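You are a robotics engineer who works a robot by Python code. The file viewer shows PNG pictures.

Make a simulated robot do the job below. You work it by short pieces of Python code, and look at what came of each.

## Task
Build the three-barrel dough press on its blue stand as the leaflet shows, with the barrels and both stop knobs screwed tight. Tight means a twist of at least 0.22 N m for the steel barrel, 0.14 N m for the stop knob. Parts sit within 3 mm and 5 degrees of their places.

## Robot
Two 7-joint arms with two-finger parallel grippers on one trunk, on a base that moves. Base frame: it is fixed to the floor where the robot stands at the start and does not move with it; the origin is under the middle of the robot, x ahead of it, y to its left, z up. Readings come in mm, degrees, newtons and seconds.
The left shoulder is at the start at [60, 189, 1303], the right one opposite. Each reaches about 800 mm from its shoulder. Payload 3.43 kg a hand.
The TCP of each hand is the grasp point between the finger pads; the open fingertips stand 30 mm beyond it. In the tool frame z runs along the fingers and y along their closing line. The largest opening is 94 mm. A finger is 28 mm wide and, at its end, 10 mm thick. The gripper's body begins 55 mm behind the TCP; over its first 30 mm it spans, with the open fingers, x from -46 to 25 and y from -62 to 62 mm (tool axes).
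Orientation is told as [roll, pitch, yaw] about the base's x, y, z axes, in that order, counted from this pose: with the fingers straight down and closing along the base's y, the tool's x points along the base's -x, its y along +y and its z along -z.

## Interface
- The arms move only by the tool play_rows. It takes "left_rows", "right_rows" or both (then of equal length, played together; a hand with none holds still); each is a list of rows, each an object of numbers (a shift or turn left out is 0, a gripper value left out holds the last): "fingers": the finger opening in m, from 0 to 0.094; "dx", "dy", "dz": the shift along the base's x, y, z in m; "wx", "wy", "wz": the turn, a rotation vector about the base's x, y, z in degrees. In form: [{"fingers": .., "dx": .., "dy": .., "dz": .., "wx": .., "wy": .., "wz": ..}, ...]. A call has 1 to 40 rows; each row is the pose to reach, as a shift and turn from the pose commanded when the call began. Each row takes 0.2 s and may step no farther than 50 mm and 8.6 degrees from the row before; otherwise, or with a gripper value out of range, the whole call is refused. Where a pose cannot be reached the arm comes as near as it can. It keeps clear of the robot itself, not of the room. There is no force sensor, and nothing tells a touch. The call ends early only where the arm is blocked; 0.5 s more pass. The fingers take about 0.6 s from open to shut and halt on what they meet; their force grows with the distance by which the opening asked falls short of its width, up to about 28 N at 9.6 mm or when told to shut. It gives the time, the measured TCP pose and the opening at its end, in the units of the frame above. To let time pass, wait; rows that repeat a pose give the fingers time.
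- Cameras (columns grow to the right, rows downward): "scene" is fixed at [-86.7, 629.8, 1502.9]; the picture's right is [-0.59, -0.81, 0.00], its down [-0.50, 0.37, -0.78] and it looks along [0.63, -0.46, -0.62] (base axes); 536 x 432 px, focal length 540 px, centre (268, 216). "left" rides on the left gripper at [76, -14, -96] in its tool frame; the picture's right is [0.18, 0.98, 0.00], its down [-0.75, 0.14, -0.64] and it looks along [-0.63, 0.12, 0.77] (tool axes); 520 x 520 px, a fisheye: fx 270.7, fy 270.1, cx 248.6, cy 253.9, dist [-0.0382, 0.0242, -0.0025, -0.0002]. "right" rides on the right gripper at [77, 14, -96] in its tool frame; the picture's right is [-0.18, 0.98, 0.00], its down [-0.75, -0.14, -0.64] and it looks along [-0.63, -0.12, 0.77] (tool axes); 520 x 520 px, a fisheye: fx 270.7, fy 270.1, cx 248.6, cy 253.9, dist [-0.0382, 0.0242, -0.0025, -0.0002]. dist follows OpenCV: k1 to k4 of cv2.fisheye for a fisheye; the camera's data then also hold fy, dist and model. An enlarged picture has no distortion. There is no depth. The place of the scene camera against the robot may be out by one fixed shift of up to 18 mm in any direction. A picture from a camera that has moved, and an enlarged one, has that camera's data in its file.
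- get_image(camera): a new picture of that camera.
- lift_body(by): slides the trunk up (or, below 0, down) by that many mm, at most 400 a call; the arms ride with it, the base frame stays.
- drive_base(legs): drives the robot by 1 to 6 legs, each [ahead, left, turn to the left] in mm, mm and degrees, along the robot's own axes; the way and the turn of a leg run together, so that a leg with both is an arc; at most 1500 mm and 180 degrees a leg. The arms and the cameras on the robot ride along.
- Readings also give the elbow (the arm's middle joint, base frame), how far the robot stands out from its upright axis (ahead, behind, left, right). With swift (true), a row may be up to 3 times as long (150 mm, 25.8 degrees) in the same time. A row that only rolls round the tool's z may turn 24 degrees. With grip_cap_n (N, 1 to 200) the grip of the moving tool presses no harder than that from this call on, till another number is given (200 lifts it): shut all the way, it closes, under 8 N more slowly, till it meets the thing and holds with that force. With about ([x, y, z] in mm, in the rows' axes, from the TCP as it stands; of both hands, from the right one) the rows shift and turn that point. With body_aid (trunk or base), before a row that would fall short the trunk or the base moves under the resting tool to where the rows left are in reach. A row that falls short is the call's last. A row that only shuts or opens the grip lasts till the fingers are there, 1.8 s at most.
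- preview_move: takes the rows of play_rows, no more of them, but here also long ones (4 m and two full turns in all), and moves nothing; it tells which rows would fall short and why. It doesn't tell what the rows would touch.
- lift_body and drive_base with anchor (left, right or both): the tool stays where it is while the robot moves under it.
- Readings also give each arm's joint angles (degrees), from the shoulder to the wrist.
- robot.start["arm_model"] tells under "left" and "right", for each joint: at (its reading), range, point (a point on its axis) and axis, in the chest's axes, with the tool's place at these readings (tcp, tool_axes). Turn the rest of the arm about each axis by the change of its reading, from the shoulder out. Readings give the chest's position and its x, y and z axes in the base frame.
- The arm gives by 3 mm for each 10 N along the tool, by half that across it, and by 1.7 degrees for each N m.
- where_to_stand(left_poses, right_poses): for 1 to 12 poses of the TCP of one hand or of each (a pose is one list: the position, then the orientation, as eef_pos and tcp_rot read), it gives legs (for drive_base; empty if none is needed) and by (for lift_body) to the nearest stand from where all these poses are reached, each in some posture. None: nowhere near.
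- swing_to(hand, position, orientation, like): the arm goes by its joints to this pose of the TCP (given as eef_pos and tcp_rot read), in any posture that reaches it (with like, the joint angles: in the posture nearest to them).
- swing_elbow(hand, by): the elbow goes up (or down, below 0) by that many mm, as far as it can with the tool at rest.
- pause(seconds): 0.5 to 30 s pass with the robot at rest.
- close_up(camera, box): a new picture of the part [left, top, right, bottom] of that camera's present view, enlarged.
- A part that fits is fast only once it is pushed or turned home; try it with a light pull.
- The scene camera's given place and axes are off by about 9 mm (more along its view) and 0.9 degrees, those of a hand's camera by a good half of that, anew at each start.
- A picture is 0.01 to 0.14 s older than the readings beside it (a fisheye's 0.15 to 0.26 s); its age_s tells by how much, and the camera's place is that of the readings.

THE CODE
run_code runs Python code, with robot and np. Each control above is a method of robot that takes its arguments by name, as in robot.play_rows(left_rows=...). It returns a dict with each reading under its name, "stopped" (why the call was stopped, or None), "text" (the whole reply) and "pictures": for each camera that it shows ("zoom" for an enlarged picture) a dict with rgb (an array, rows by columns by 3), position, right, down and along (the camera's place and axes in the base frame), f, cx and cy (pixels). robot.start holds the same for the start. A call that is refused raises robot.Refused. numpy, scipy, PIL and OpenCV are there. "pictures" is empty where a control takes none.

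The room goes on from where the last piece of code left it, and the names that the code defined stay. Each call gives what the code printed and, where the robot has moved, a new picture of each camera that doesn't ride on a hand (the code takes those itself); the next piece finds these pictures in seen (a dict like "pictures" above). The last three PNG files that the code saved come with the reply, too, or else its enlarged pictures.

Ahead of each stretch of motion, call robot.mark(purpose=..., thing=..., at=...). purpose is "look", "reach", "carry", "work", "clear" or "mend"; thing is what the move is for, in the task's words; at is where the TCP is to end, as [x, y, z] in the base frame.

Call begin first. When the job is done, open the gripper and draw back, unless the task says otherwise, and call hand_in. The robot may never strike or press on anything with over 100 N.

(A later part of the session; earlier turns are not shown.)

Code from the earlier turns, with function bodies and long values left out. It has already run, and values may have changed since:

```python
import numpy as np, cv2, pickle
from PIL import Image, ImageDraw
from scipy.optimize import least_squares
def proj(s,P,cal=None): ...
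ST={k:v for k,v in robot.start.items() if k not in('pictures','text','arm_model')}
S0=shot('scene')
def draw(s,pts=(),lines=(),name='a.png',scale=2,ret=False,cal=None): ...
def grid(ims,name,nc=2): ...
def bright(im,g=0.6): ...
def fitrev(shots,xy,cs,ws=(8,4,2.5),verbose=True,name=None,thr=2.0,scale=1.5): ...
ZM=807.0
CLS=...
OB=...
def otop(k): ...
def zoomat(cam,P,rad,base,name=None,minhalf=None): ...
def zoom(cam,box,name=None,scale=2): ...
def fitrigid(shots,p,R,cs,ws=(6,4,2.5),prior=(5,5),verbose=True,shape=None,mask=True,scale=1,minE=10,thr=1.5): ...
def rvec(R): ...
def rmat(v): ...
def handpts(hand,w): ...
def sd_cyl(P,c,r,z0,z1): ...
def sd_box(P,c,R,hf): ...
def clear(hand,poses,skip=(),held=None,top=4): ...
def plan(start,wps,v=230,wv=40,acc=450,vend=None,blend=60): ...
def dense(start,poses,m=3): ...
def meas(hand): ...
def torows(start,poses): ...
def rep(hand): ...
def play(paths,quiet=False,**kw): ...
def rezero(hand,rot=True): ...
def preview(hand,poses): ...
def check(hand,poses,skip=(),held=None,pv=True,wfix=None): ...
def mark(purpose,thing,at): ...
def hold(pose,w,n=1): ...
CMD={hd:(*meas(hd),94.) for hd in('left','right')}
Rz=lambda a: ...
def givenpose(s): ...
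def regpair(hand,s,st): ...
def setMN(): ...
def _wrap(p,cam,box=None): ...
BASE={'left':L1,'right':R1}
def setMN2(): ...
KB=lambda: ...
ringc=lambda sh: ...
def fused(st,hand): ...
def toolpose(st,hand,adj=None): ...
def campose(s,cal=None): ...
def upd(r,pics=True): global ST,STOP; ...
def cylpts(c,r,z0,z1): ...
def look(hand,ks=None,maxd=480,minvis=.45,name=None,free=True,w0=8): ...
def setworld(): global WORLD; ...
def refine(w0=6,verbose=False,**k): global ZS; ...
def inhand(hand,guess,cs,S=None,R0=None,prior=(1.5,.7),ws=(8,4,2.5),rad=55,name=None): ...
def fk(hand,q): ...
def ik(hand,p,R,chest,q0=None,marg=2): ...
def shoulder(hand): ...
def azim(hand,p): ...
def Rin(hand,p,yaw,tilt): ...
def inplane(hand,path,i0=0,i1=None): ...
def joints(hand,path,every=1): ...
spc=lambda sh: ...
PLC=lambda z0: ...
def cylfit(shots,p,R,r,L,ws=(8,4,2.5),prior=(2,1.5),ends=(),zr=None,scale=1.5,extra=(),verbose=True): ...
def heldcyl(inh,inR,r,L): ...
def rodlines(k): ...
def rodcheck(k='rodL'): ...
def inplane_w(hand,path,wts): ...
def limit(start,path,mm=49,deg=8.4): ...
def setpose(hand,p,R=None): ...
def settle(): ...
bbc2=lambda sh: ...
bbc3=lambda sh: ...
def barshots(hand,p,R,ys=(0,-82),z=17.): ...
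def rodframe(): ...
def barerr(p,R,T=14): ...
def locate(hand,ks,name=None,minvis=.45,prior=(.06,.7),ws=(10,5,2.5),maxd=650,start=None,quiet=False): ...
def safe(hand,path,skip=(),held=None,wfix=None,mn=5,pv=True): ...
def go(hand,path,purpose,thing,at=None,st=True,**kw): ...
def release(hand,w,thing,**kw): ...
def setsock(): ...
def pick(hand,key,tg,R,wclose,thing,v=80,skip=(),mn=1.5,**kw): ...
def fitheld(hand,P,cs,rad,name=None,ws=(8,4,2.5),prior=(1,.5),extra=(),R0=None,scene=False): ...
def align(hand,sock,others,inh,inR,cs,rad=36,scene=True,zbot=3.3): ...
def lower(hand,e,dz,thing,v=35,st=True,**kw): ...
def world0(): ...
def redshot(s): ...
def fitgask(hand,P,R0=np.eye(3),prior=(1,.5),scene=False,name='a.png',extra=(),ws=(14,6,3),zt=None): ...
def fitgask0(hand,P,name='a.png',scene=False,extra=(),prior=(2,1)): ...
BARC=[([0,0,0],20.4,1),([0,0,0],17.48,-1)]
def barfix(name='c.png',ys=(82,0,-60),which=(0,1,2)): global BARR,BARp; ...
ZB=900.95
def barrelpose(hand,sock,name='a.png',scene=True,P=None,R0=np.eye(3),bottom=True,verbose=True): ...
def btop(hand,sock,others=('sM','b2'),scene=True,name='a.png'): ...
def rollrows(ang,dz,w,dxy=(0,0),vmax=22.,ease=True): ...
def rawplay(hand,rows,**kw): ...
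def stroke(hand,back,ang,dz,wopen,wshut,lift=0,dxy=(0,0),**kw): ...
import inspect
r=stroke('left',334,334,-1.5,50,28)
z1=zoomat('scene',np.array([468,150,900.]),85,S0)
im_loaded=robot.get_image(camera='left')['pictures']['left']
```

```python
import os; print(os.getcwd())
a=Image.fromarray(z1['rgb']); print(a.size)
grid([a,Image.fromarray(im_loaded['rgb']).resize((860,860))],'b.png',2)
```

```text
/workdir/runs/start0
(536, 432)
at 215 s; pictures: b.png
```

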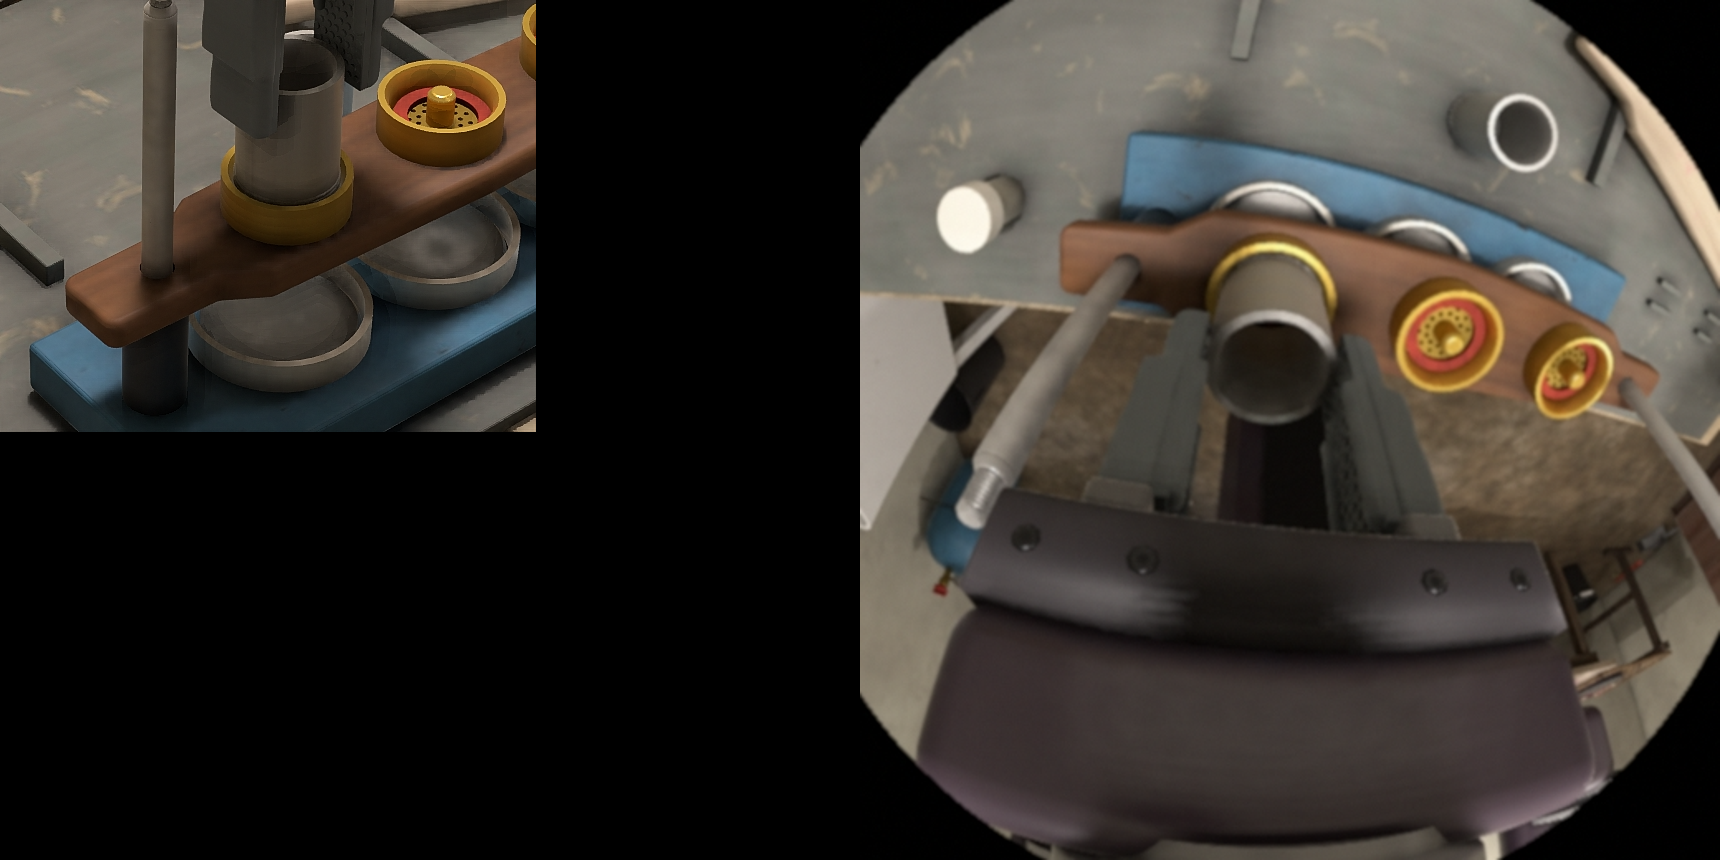

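```python
import cv2
def snapset(hand,boxes):
    return [(zoom(hand,list(b[:4])),b[4]) for b in boxes]
def reldelta(A,B,c,name=None):
    """motion of the hand from set A to set B (about point c): rotation vector in degrees, shift in mm"""
    obs=[]; ims=[]
    for (a,h),(b,_) in zip(A,B):
        ga=cv2.GaussianBlur(cv2.cvtColor(a['rgb'],cv2.COLOR_RGB2GRAY),(0,0),1.5); gb=cv2.GaussianBlur(cv2.cvtColor(b['rgb'],cv2.COLOR_RGB2GRAY),(0,0),1.5)
        gb=np.clip((gb-gb.mean())*ga.std()/gb.std()+ga.mean(),0,255).astype(np.uint8)
        m=np.zeros_like(ga); m[40:-40,40:-40]=255
        f=cv2.goodFeaturesToTrack(ga,25,.04,30,mask=m,blockSize=15)
        if f is None: continue
        g,ok,_=cv2.calcOpticalFlowPyrLK(ga,gb,f,None,winSize=(51,51),maxLevel=3)
        f2,ok2,_=cv2.calcOpticalFlowPyrLK(gb,ga,g,None,winSize=(51,51),maxLevel=3)
        good=(ok[:,0]>0)&(np.linalg.norm(f2-f,axis=2)[:,0]<.7); f=f[good,0]; g=g[good,0]
        R,p=campose(a); 
        ra=np.c_[(f[:,0]-a['cx'])/a['f'],(f[:,1]-a['cy'])/a['f'],np.ones(len(f))]; rb=np.c_[(g[:,0]-a['cx'])/a['f'],(g[:,1]-a['cy'])/a['f'],np.ones(len(f))]
        Rm=np.c_[a['right'],a['down'],a['along']]
        da=ra@Rm.T; db=rb@Rm.T; db/=np.linalg.norm(db,axis=1)[:,None]; da/=np.linalg.norm(da,axis=1)[:,None]
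        t=np.where(da[:,2]<-.05,(h-p[2])/np.minimum(da[:,2],-.05),3000); t=np.minimum(t,3000)
        obs.append((p+da*t[:,None],db,p))
        im=Image.fromarray(a['rgb']).copy(); d=ImageDraw.Draw(im)
        for u,v in zip(f,g): d.line([*u,*(u+(v-u)*3)],fill=(255,0,0),width=2); d.ellipse([u[0]-3,u[1]-3,u[0]+3,u[1]+3],outline=(0,255,255))
        ims.append(im.resize((400,400)))
    def rs(x):
        Rx=rmat(x[:3]); out=[]
        for P,db,p in obs:
            pc=c+Rx@(p-c)+x[3:]; d=P-pc; d/=np.linalg.norm(d,axis=1)[:,None]
            out.append(np.degrees(d-db@Rx.T).ravel())
        return np.concatenate(out)
    so=least_squares(rs,np.zeros(6),loss='cauchy',f_scale=.03)
    r=rs(so.x); J=so.jac; sd=np.sqrt(np.diag(np.linalg.inv(J.T@J)))*max(.02,1.5*np.median(abs(r)))
    print('turn',so.x[:3].round(3),'shift',so.x[3:].round(2),'sd',sd.round(3),'n',len(r)//3,'med',np.median(abs(r)).round(3))
    if name: grid(ims,name,4)
    return so.x
BX=[(25,85,115,175,ZM+30),(110,10,200,100,ZM),(190,0,280,90,ZM),(270,0,360,90,ZM),(350,35,440,125,ZM+45),(430,135,520,225,ZM),(365,255,435,325,0),(420,325,500,405,200)]
SA=snapset('left',BX); SA2=snapset('left',BX)
_=reldelta(SA,SA2,meas('left')[0],'b.png')
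print(np.linalg.norm(np.c_[SA[0][0]['right'],SA[0][0]['down'],SA[0][0]['along']]-campose(SA[0][0])[0]),np.linalg.norm(np.c_[SA[0][0]['right'],SA[0][0]['down'],SA[0][0]['along']].T-campose(SA[0][0])[0]))
print('fused',rvec(fused(ST,'left')[0]@CMD['left'][1].T),fused(ST,'left')[1]-CMD['left'][0])
```

```text
turn [ 0.  0. -0.] shift [-0.01 -0.01 -0.03] sd [0.01 0.01 0.   0.03 0.03 0.03] n 123 med 0.002
0.013818008895508174 1.4639812278849498
fused [0.29 0.53 0.33] [0.76 0.24 0.31]
at 215 s; pictures: b.png
```

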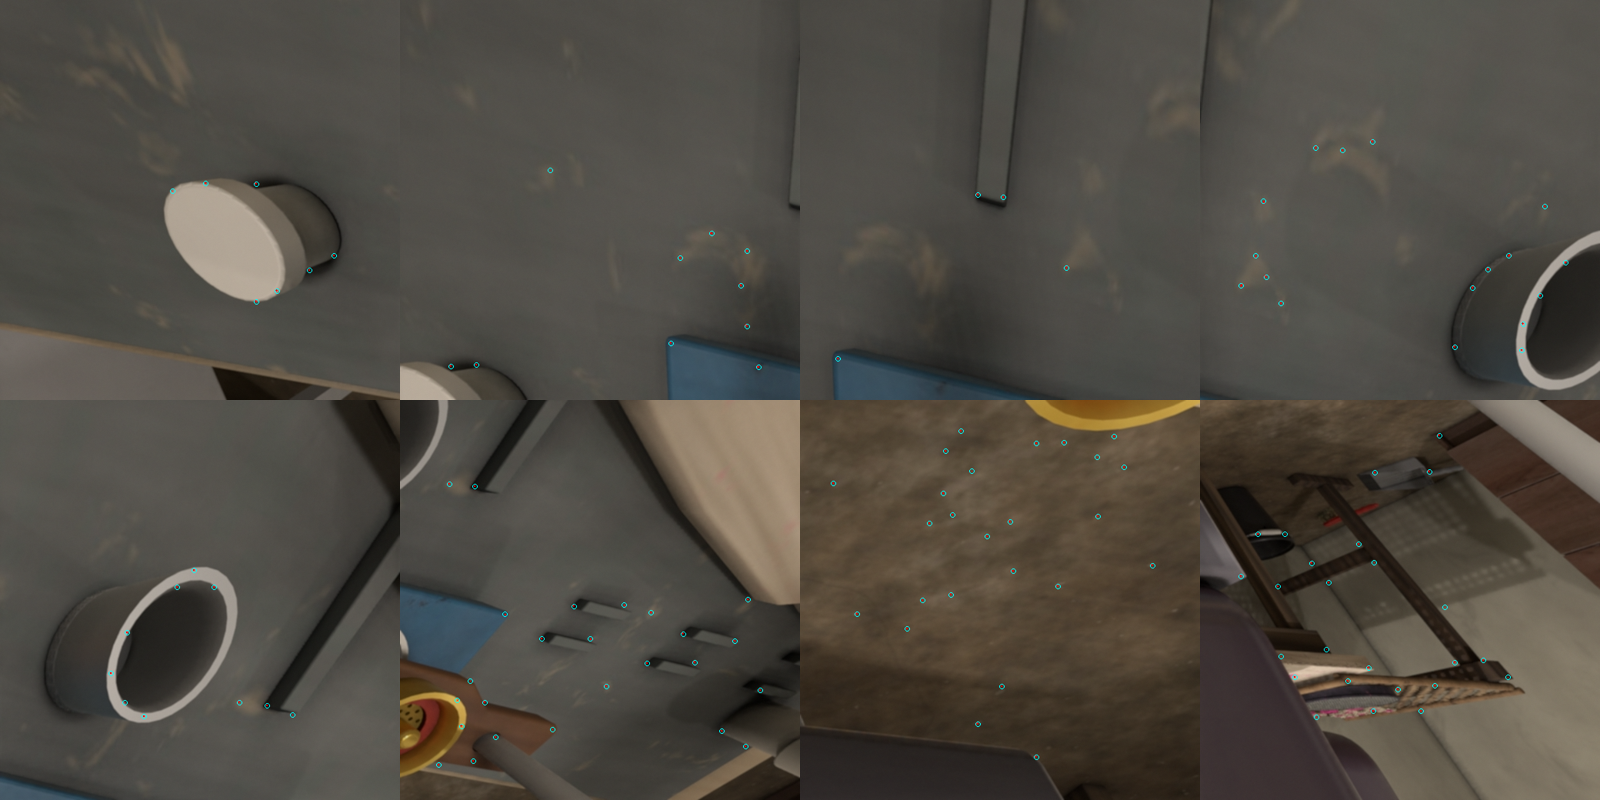

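```python
release('left',54,'steel barrel'); settle()
SB=snapset('left',BX)
x=reldelta(SA,SB,meas('left')[0],None)
print('fused',rvec(fused(ST,'left')[0]@CMD['left'][1].T),fused(ST,'left')[1]-CMD['left'][0])
p,R=btop('left','sL'); rodcheck(); barfix(None,which=(0,1))
```

```text
turn [-0.    0.07 -0.05] shift [ 0.55 -1.21  0.27] sd [0.01 0.01 0.   0.03 0.04 0.04] n 124 med 0.005
fused [0.21 0.62 0.27] [ 0.92 -1.33  0.84]
top over floor 67.12 bottom under rim 9.48 off axis [0.36 0.05] tilt [0.09 0.11] in hand [ 0.91 -1.49 17.77] hand-aim [ 0.38 -1.15  1.19] [0.23 0.54 0.34]
rodL tip moved [-0.13 -0.01]
bar [470.65  57.78 900.95] moved [ 0.28 -0.04  0.  ] rot [ 0.02  0.03 -0.13]
at 216 s; pictures: scene, a.png
```

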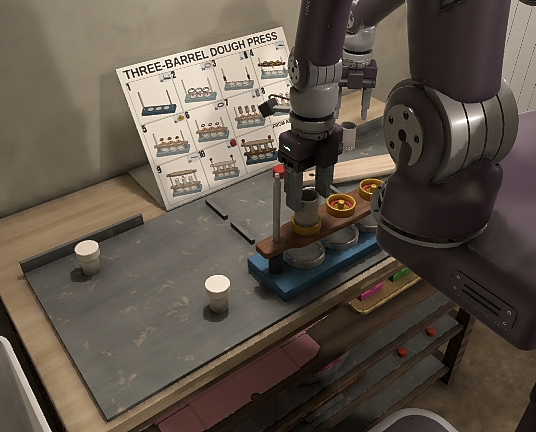

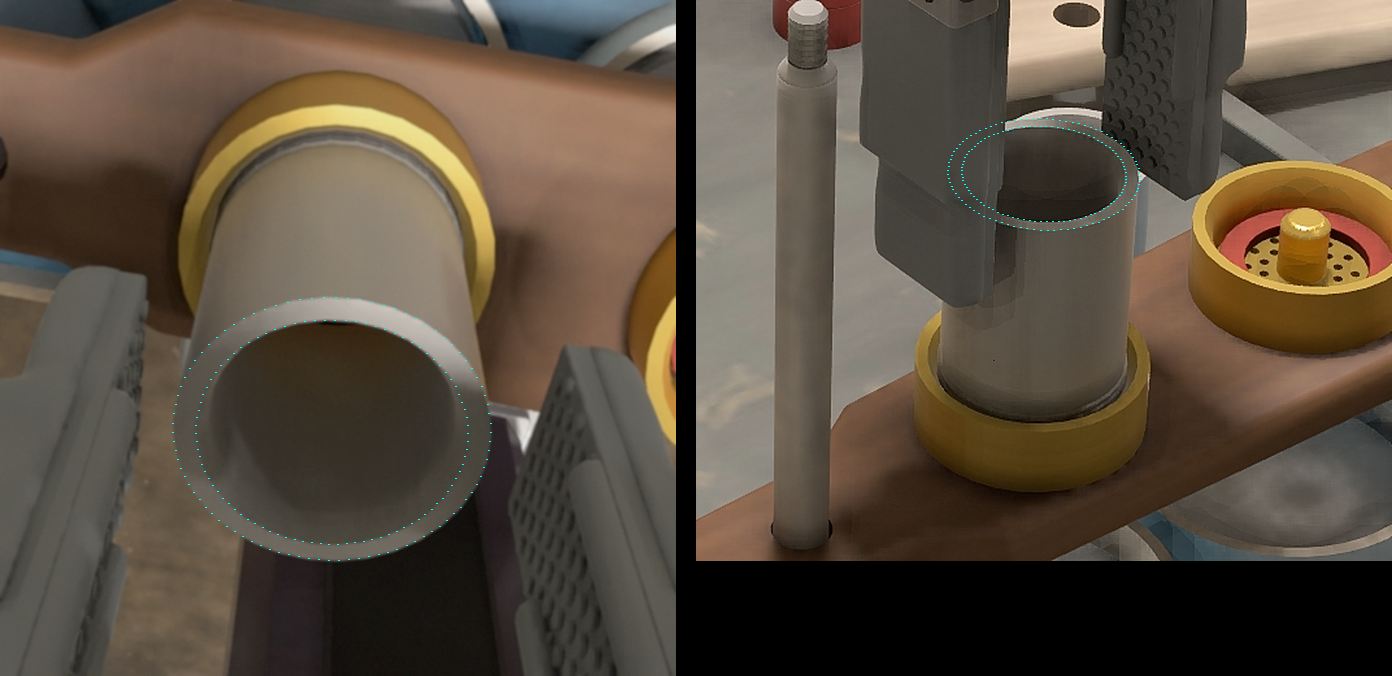

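```python
print(CLS)
sx,sy=OB['sL'][1:3]
za=zoomat('scene',np.array([sx,sy,ZB+22]),30,S0); zb=zoomat('left',np.array([sx+15,sy,ZB+20]),22,BASE['left']); zc=zoomat('left',np.array([sx,sy,ZB+67]),23,BASE['left']); zd=zoomat('left',otop('b2')-[0,0,30],38,BASE['left'])
grid([bright(Image.fromarray(z['rgb']).resize((int(z['rgb'].shape[1]*1.6),int(z['rgb'].shape[0]*1.6)),Image.LANCZOS),.7) for z in (za,zb,zc,zd)],'b.png',2)
```

```text
{'ring': [(np.float64(38.46001699763861), np.float64(13.546418676291676), 1), (np.float64(35.22224561978276), np.float64(13.546418676291676), -1)], 'gask': [(np.float64(20.17656784190758), np.float64(2.561361486249555), 1), (np.float64(14.456459876317748), np.float64(2.561361486249555), -1)], 'die': [(np.float64(20.42517071323349), np.float64(3.438639883363982), 1)], 'bar': [(np.float64(20.405478139560017), np.float64(59.530761593777164), 1), (np.float64(17.48459714564518), np.float64(59.530761593777164), -1)], 'sp': [(np.float64(12.965582978957958), np.float64(49.36278665218377), 0)], 'pad': [(np.float64(32.42165356158809), np.float64(32.47624191156363), 1)], 'knob': [(11.9, 20.8, 1)], 'rod': [(np.float64(2.941161530457711), np.float64(226.6122791628614), 1)], 'pl': [(np.float64(20.260219745089152), np.float64(54.33904296616966), 1)], 'sock': [(25.9, 17.0, 1)]}
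at 216 s; pictures: b.png
```

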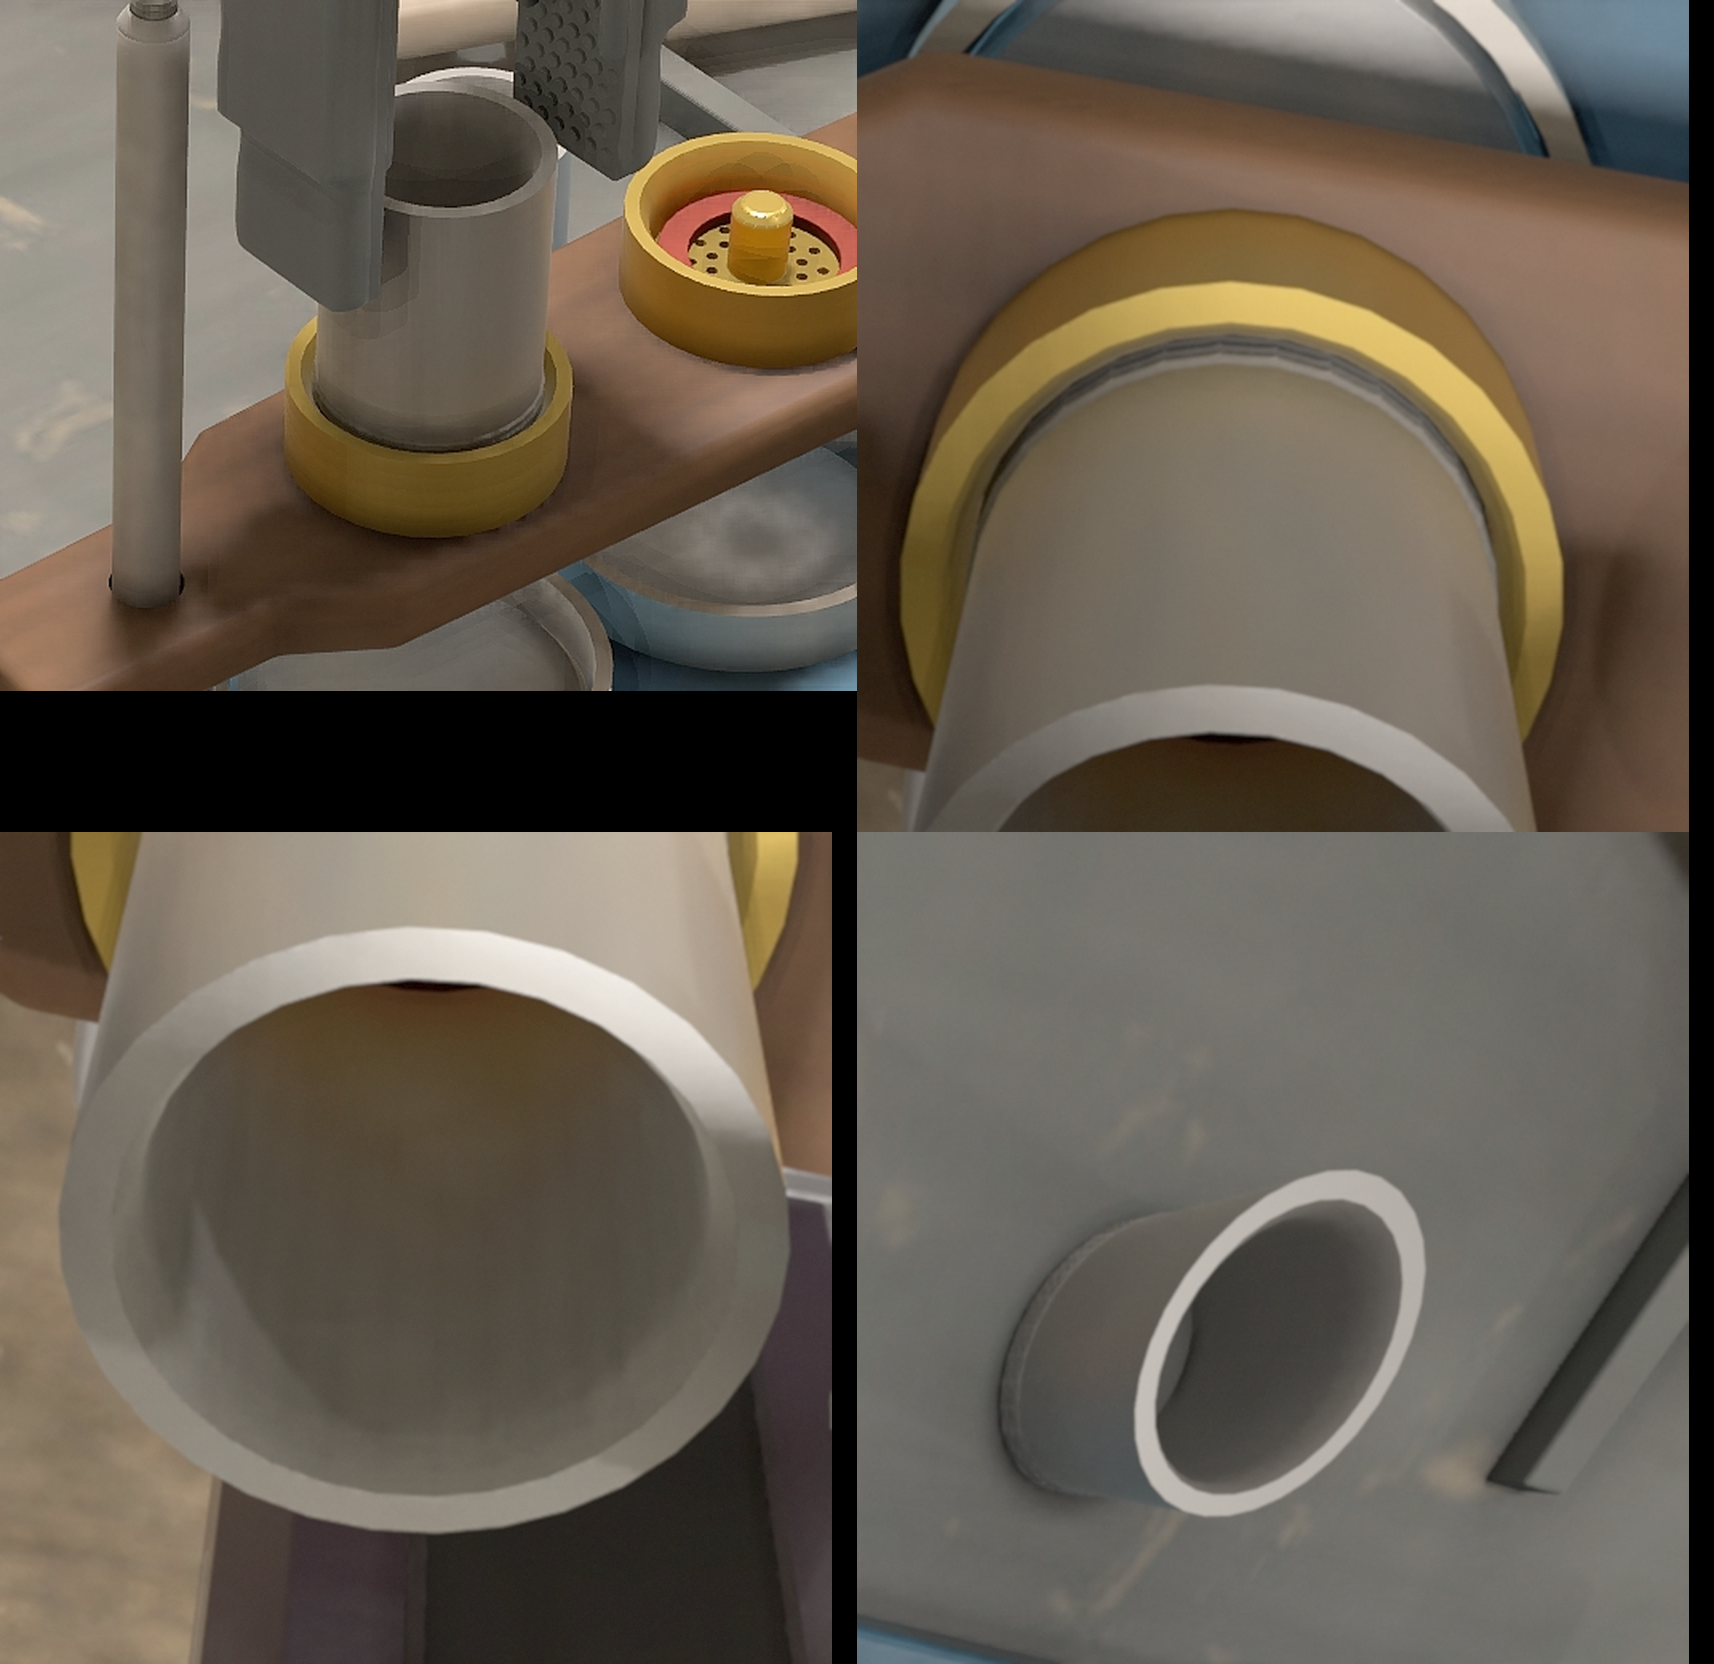

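```python
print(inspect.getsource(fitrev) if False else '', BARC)
mx,my=OB['sM'][1:3]
ss=[zoomat('scene',np.array([mx,my,ZB+10]),30,S0),zoomat('left',np.array([mx,my,ZB+10]),30,BASE['left'])]
p1,R1,_,im1=fitrigid(ss,np.array([mx,my,ZB+17]),np.eye(3),lambda sh:[([0,0,0],25.9,1)],prior=(3,.05),ws=(6,4,2.5),verbose=True,scale=1.5)
p2,R2,_,im2=fitrigid(ss,np.array([mx,my,ZB+6.8]),np.eye(3),lambda sh:[([0,0,0],14.46,-1)],prior=(3,.05),ws=(8,4,2.5),verbose=True,scale=1.5)
print(p1-[mx,my,ZB],p2-[mx,my,ZB])
grid(im1+im2,'b.png',2)
```

```text
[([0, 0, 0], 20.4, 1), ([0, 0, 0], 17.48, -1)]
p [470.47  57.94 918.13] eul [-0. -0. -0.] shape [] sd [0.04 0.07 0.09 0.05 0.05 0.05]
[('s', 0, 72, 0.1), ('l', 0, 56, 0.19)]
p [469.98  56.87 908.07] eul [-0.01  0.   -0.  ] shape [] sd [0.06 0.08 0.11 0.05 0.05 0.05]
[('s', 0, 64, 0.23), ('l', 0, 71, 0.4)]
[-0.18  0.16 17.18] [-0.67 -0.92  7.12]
at 216 s; pictures: b.png
```

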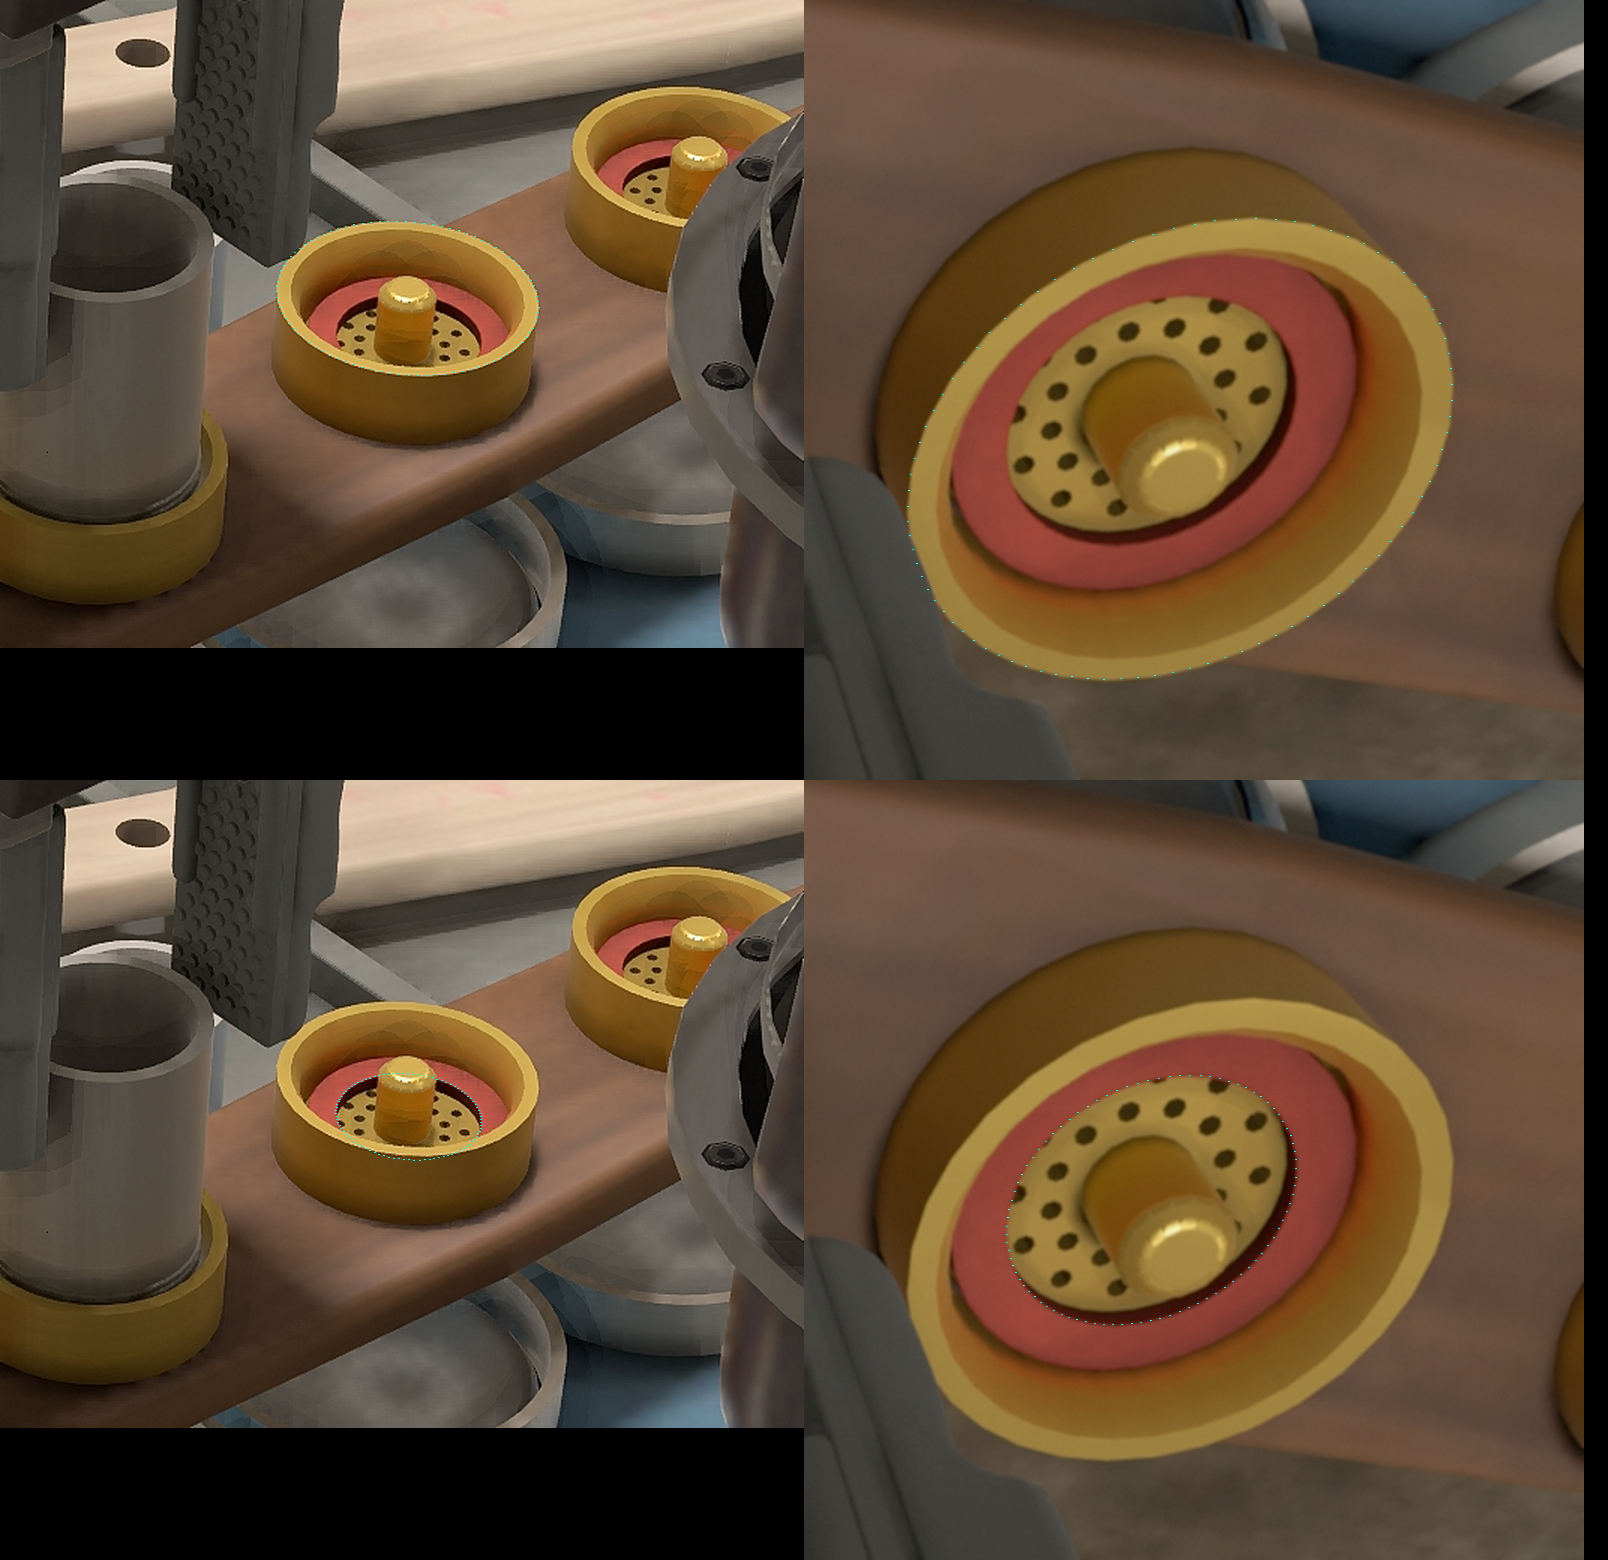

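```python
from scipy.ndimage import map_coordinates, gaussian_filter, gaussian_filter1d
def radprof(z,P,r,w=1.0,n=720):
    g=gaussian_filter(z['rgb'].astype(float),(1.2,1.2,0)); th=np.arange(n)*2*np.pi/n; rr=np.linspace(r-w,r+w,81)
    X=P[None,None]+np.stack([np.outer(np.cos(th),rr),np.outer(np.sin(th),rr),np.zeros((n,81))],-1)
    uv=proj(z,X.reshape(-1,3)); I=np.stack([map_coordinates(g[...,c],[uv[:,1],uv[:,0]],order=1,cval=np.nan) for c in range(3)],-1).reshape(n,81,3)
    G=np.linalg.norm(gaussian_filter1d(I,2,axis=1,order=1),axis=2); G=np.nan_to_num(G); G[:,:6]=0; G[:,-6:]=0
    k=G.argmax(1); W=np.clip(G-.6*G.max(1,keepdims=True),0,None)*(abs(np.arange(81)[None]-k[:,None])<12)
    return th,(W*rr).sum(1)/np.maximum(W.sum(1),1e-9),G.max(1)
def facet(z,P,rs=(20.4,17.48),Ns=None,w=1.0):
    out={}
    for N in (Ns or range(16,50,4)):
        tot=0; ws=0
        for r in rs:
            th,ra,s=radprof(z,P,r,w); wt=np.clip(s-.15,0,.6)*(abs(ra-r)<.7*w)
            lo=gaussian_filter1d(ra*wt,720/N*.6,mode='wrap')/np.maximum(gaussian_filter1d(wt,720/N*.6,mode='wrap'),1e-6)
            d=np.clip(ra-lo,-.2,.2); tot+=(wt*d*np.exp(1j*N*th)).sum(); ws+=wt.sum()
        out[N]=(round(2*abs(tot)/ws,3),round(np.degrees(np.angle(tot))/N%(360/N),2))
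    return out
zc=zoomat('left',p,23,BASE['left']); print(facet(zc,p))
zs_=zoomat('scene',p,23,S0); print(facet(zs_,p))
```

```text
{16: (np.float64(0.009), np.float64(11.05)), 20: (np.float64(0.012), np.float64(17.91)), 24: (np.float64(0.004), np.float64(4.38)), 28: (np.float64(0.009), np.float64(11.31)), 32: (np.float64(0.033), np.float64(3.19)), 36: (np.float64(0.004), np.float64(9.47)), 40: (np.float64(0.001), np.float64(1.97)), 44: (np.float64(0.005), np.float64(0.18)), 48: (np.float64(0.001), np.float64(1.77))}
{16: (np.float64(0.011), np.float64(7.69)), 20: (np.float64(0.006), np.float64(13.88)), 24: (np.float64(0.013), np.float64(8.11)), 28: (np.float64(0.002), np.float64(11.77)), 32: (np.float64(0.042), np.float64(2.5)), 36: (np.float64(0.013), np.float64(9.12)), 40: (np.float64(0.003), np.float64(0.88)), 44: (np.float64(0.006), np.float64(5.18)), 48: (np.float64(0.005), np.float64(4.29))}
at 216 s; pictures: 901_zoom.png, 902_zoom.png
```

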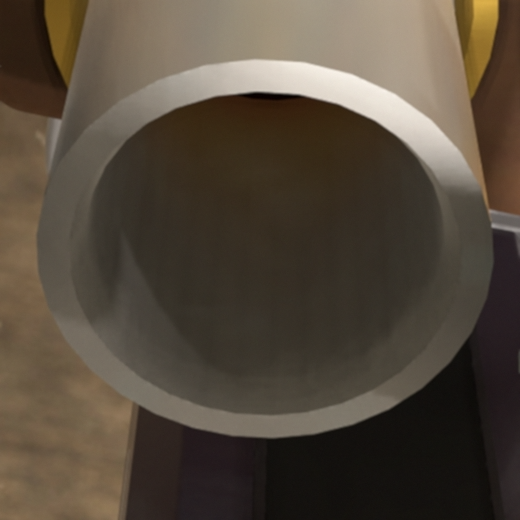

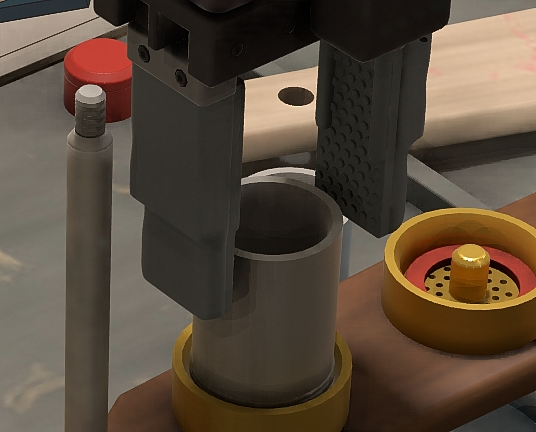

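```python
mark('work','steel barrel',CMD['left'][0])
rows=rollrows(36,0,50,(0.4,0.8)); L=rows[-1]; rows.append(dict(L,fingers=.028))
for q in rollrows(-36,0,28,vmax=9): rows.append(dict(q,wz=q['wz']+L['wz'],dx=L['dx'],dy=L['dy']))
print(len(rows))
r=rawplay('left',rows,grip_cap_n=200); print(ST['t'],ST['left_tcp_rot'],ST['left_joint angles'],rvec(fused(ST,'left')[0]@CMD['left'][1].T))
S1=snapset('left',BX)
settle(); print(ST['t'],ST['left_width'],ST['left_tcp_rot'],ST['left_joint angles'],rvec(fused(ST,'left')[0]@CMD['left'][1].T))
SA=snapset('left',BX); reldelta(S1,SA,meas('left')[0])
p,R=btop('left','sL'); rodcheck()
print(facet(zoomat('left',p,23,BASE['left']),p,Ns=[32]),facet(zoomat('scene',p,23,S0),p,Ns=[32]))
```

```text
9
218.8 [0.0, -0.7, -177.3] [-10.4, 10.9, 44.2, 112.9, 0.0, 12.4, -167.0] [0.07 0.64 0.67]
219.3 40.5 [-0.1, -0.6, -177.5] [-10.4, 10.9, 44.2, 112.9, 0.1, 12.4, -167.2] [0.11 0.61 0.5 ]
turn [ 0.02  0.06 -1.79] shift [ 0.    0.01 -0.12] sd [0.01 0.02 0.01 0.06 0.07 0.08] n 114 med 0.017
top over floor 66.81 bottom under rim 9.79 off axis [ 0.13 -0.17] tilt [0.62 0.09] in hand [ 1.1  -0.08 17.73] hand-aim [ 0.06 -0.8   0.86] [0.22 0.65 0.75]
rodL tip moved [-0.13 -0.01]
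{32: (np.float64(0.044), np.float64(2.54))} {32: (np.float64(0.01), np.float64(1.05))}
at 219 s; pictures: scene, a.png
```

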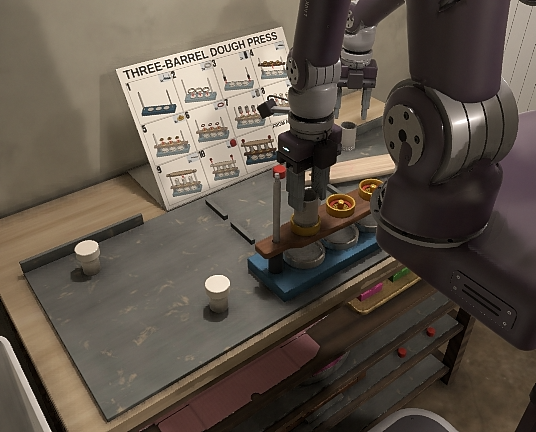

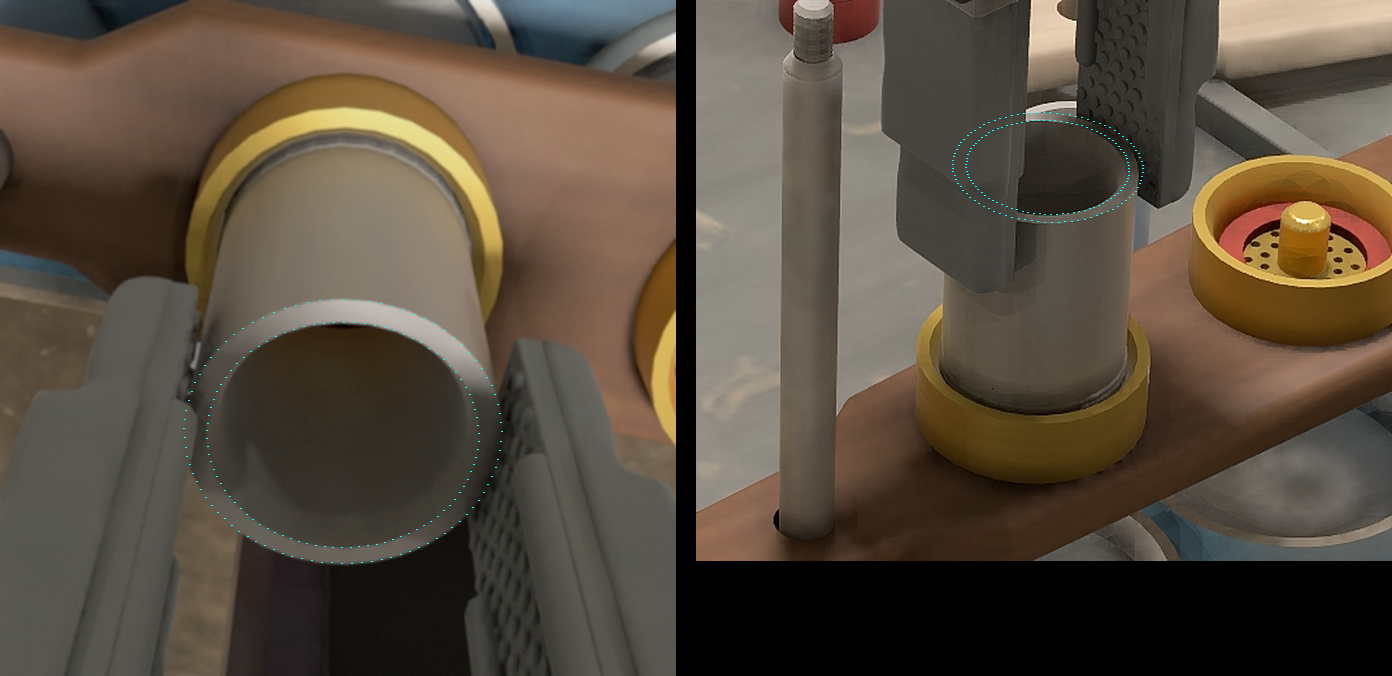

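```python
release('left',54,'steel barrel'); settle()
SB=snapset('left',BX)
x=reldelta(SA,SB,meas('left')[0],None)
print('fused',rvec(fused(ST,'left')[0]@CMD['left'][1].T),fused(ST,'left')[1]-CMD['left'][0])
barfix(None,which=(0,1)); p,R=btop('left','sL'); rodcheck()
print(facet(zoomat('left',p,23,BASE['left']),p,Ns=[32]),facet(zoomat('scene',p,23,S0),p,Ns=[32]))
za2=zoom('scene',za['box']); 
grid([Image.fromarray(z['rgb']).resize((int(z['rgb'].shape[1]*1.7),int(z['rgb'].shape[0]*1.7)),Image.LANCZOS) for z in (za,za2)],'b.png',2)
```

```text
turn [ 0.42 -0.2  -0.56] shift [0.06 0.1  0.37] sd [0.01 0.01 0.   0.04 0.04 0.04] n 120 med 0.009
fused [0.49 0.29 0.04] [0.51 1.01 0.47]
bar [470.53  58.56 900.95] moved [-0.12  0.77  0.  ] rot [ 0.03  0.02 -0.22]
top over floor 66.93 bottom under rim 9.67 off axis [ 0.04 -0.05] tilt [0.17 0.15] in hand [ 0.81  0.13 17.84] hand-aim [0.17 0.24 1.07] [0.49 0.35 0.05]
rodL tip moved [-0.13 -0.01]
{32: (np.float64(0.035), np.float64(2.78))} {32: (np.float64(0.022), np.float64(1.88))}
at 220 s; pictures: scene, a.png, b.png
```

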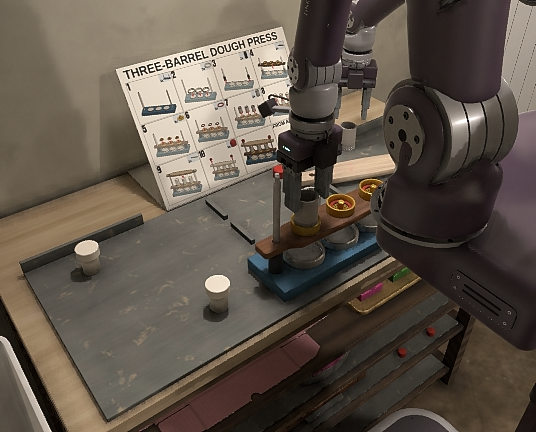

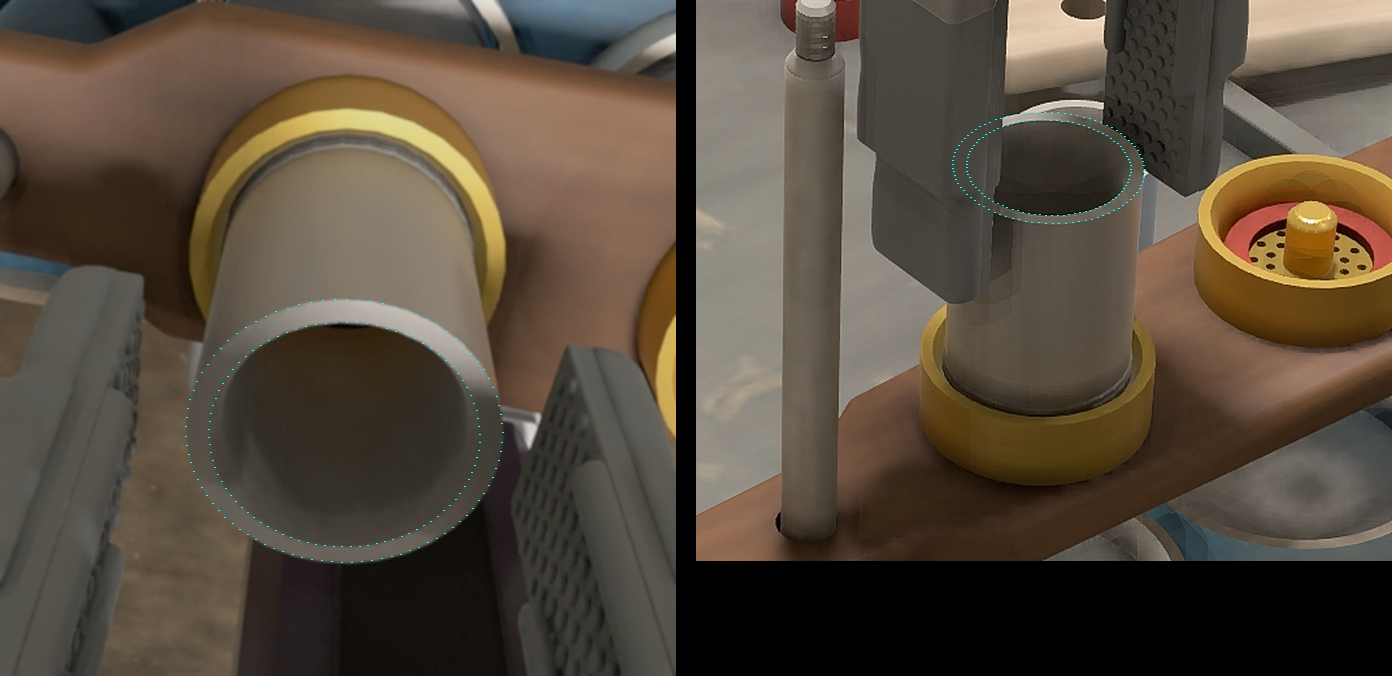

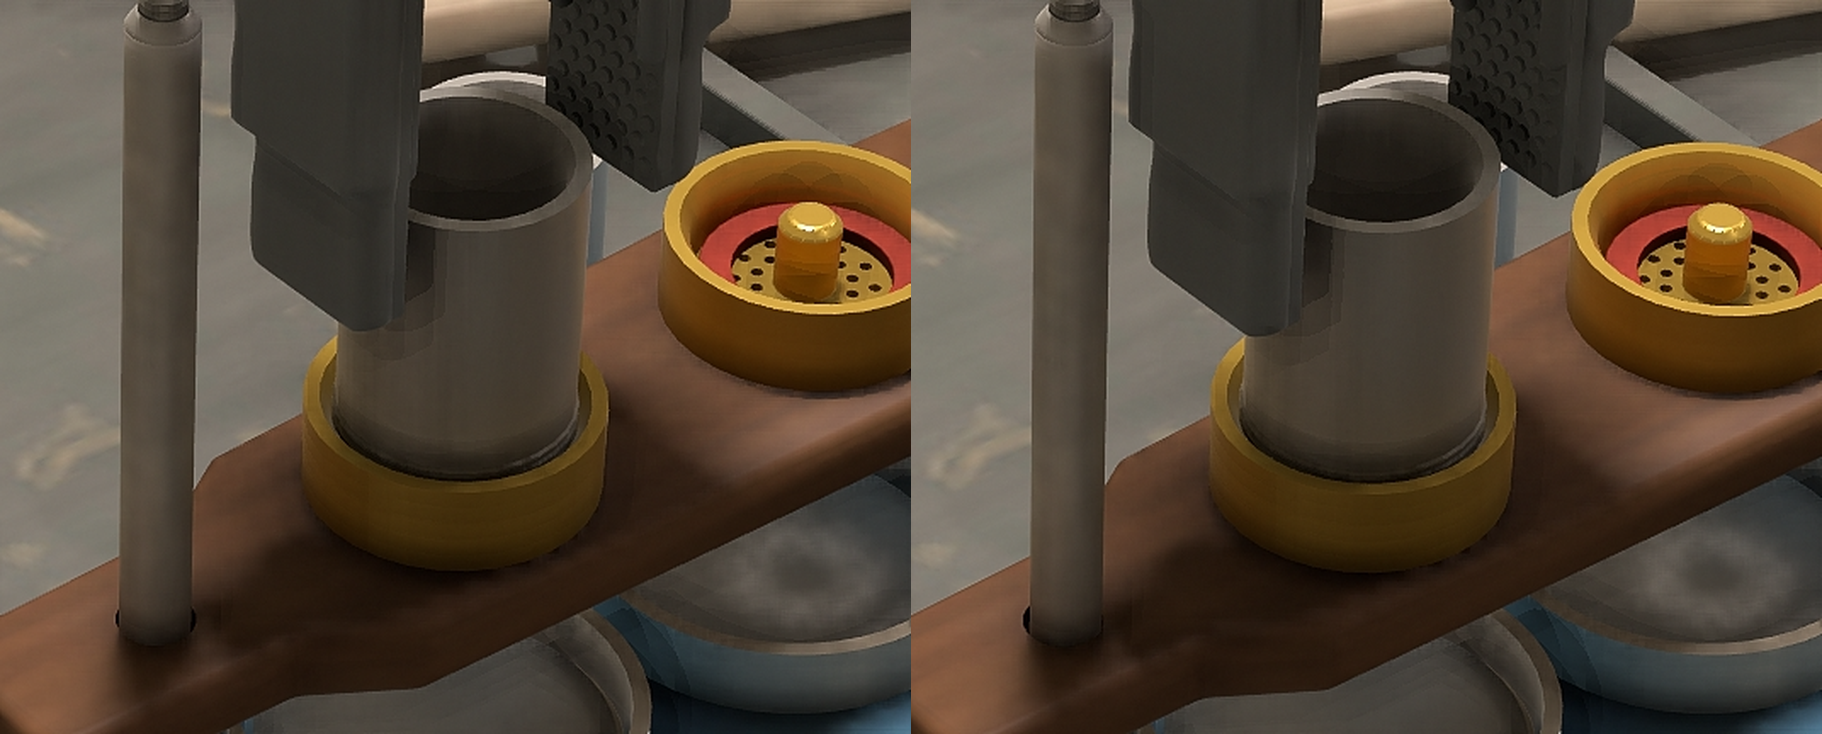

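```python
def relh(z,sock,top):
    c=np.array([*OB[sock][1:3],ZB+17])
    p1,_,_,_=fitrigid([z],c,np.eye(3),lambda sh:[([0,0,0],25.9,1)],prior=(1,.02),ws=(5,3,2),verbose=False)
    p2,_,_,_=fitrigid([z],c+[0,0,top-17],np.eye(3),lambda sh:BARC,prior=(1,.02),ws=(5,3,2),verbose=False)
    o=campose(z)[1]; p1=o+(p1-o)*(c[2]-o[2])/(p1[2]-o[2]); d=p2-o
    t=((p1-o)[:2]@d[:2])/(d[:2]@d[:2]); q=o+t*d
    return p1,q[2]-ZB,(q-p1)[:2]
print(relh(za,'sL',67)); print(relh(za2,'sL',67))
def unwrap(z,c,r,z0,z1,a0,a1,n=(120,600)):
    th=np.radians(np.linspace(a0,a1,n[1])); zz=np.linspace(z1,z0,n[0])
    X=np.stack([c[0]+r*np.cos(th)[None]+0*zz[:,None],c[1]+r*np.sin(th)[None]+0*zz[:,None],zz[:,None]+0*th[None]],-1)
    uv=proj(z,X.reshape(-1,3)); g=z['rgb'].astype(float).mean(2)
    return map_coordinates(g,[uv[:,1],uv[:,0]],order=1).reshape(n)
zc2=zoom('left',zc['box']); zb2=zoom('left',zb['box'])
c0=relh(za,'sL',67)[0]; c1=relh(za2,'sL',67)[0]
ims=[]
for (zA,zB),r,z0,z1,a0,a1 in (((zc,zc2),17.48,ZB+30,ZB+65,110,250),((zb,zb2),20.4,ZB+22,ZB+62,-55,55),((za,za2),20.4,ZB+22,ZB+62,130,215)):
    for z,c in ((zA,c0),(zB,c1)):
        U=unwrap(z,c,r,z0,z1,a0,a1); H=gaussian_filter(U,(5,1.5))-gaussian_filter(U,(8,14))
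        ims.append(Image.fromarray(np.clip(128+H*60,0,255).astype(np.uint8)).convert('RGB').resize((1200,240)))
grid(ims,'b.png',1)
```

```text
(array([469.21, 139.79, 917.95]), np.float64(66.92935672698547), array([0.01, 0.01]))
(array([469.18, 140.54, 917.95]), np.float64(66.92804681549308), array([0.01, 0.01]))
at 220 s; pictures: b.png
```

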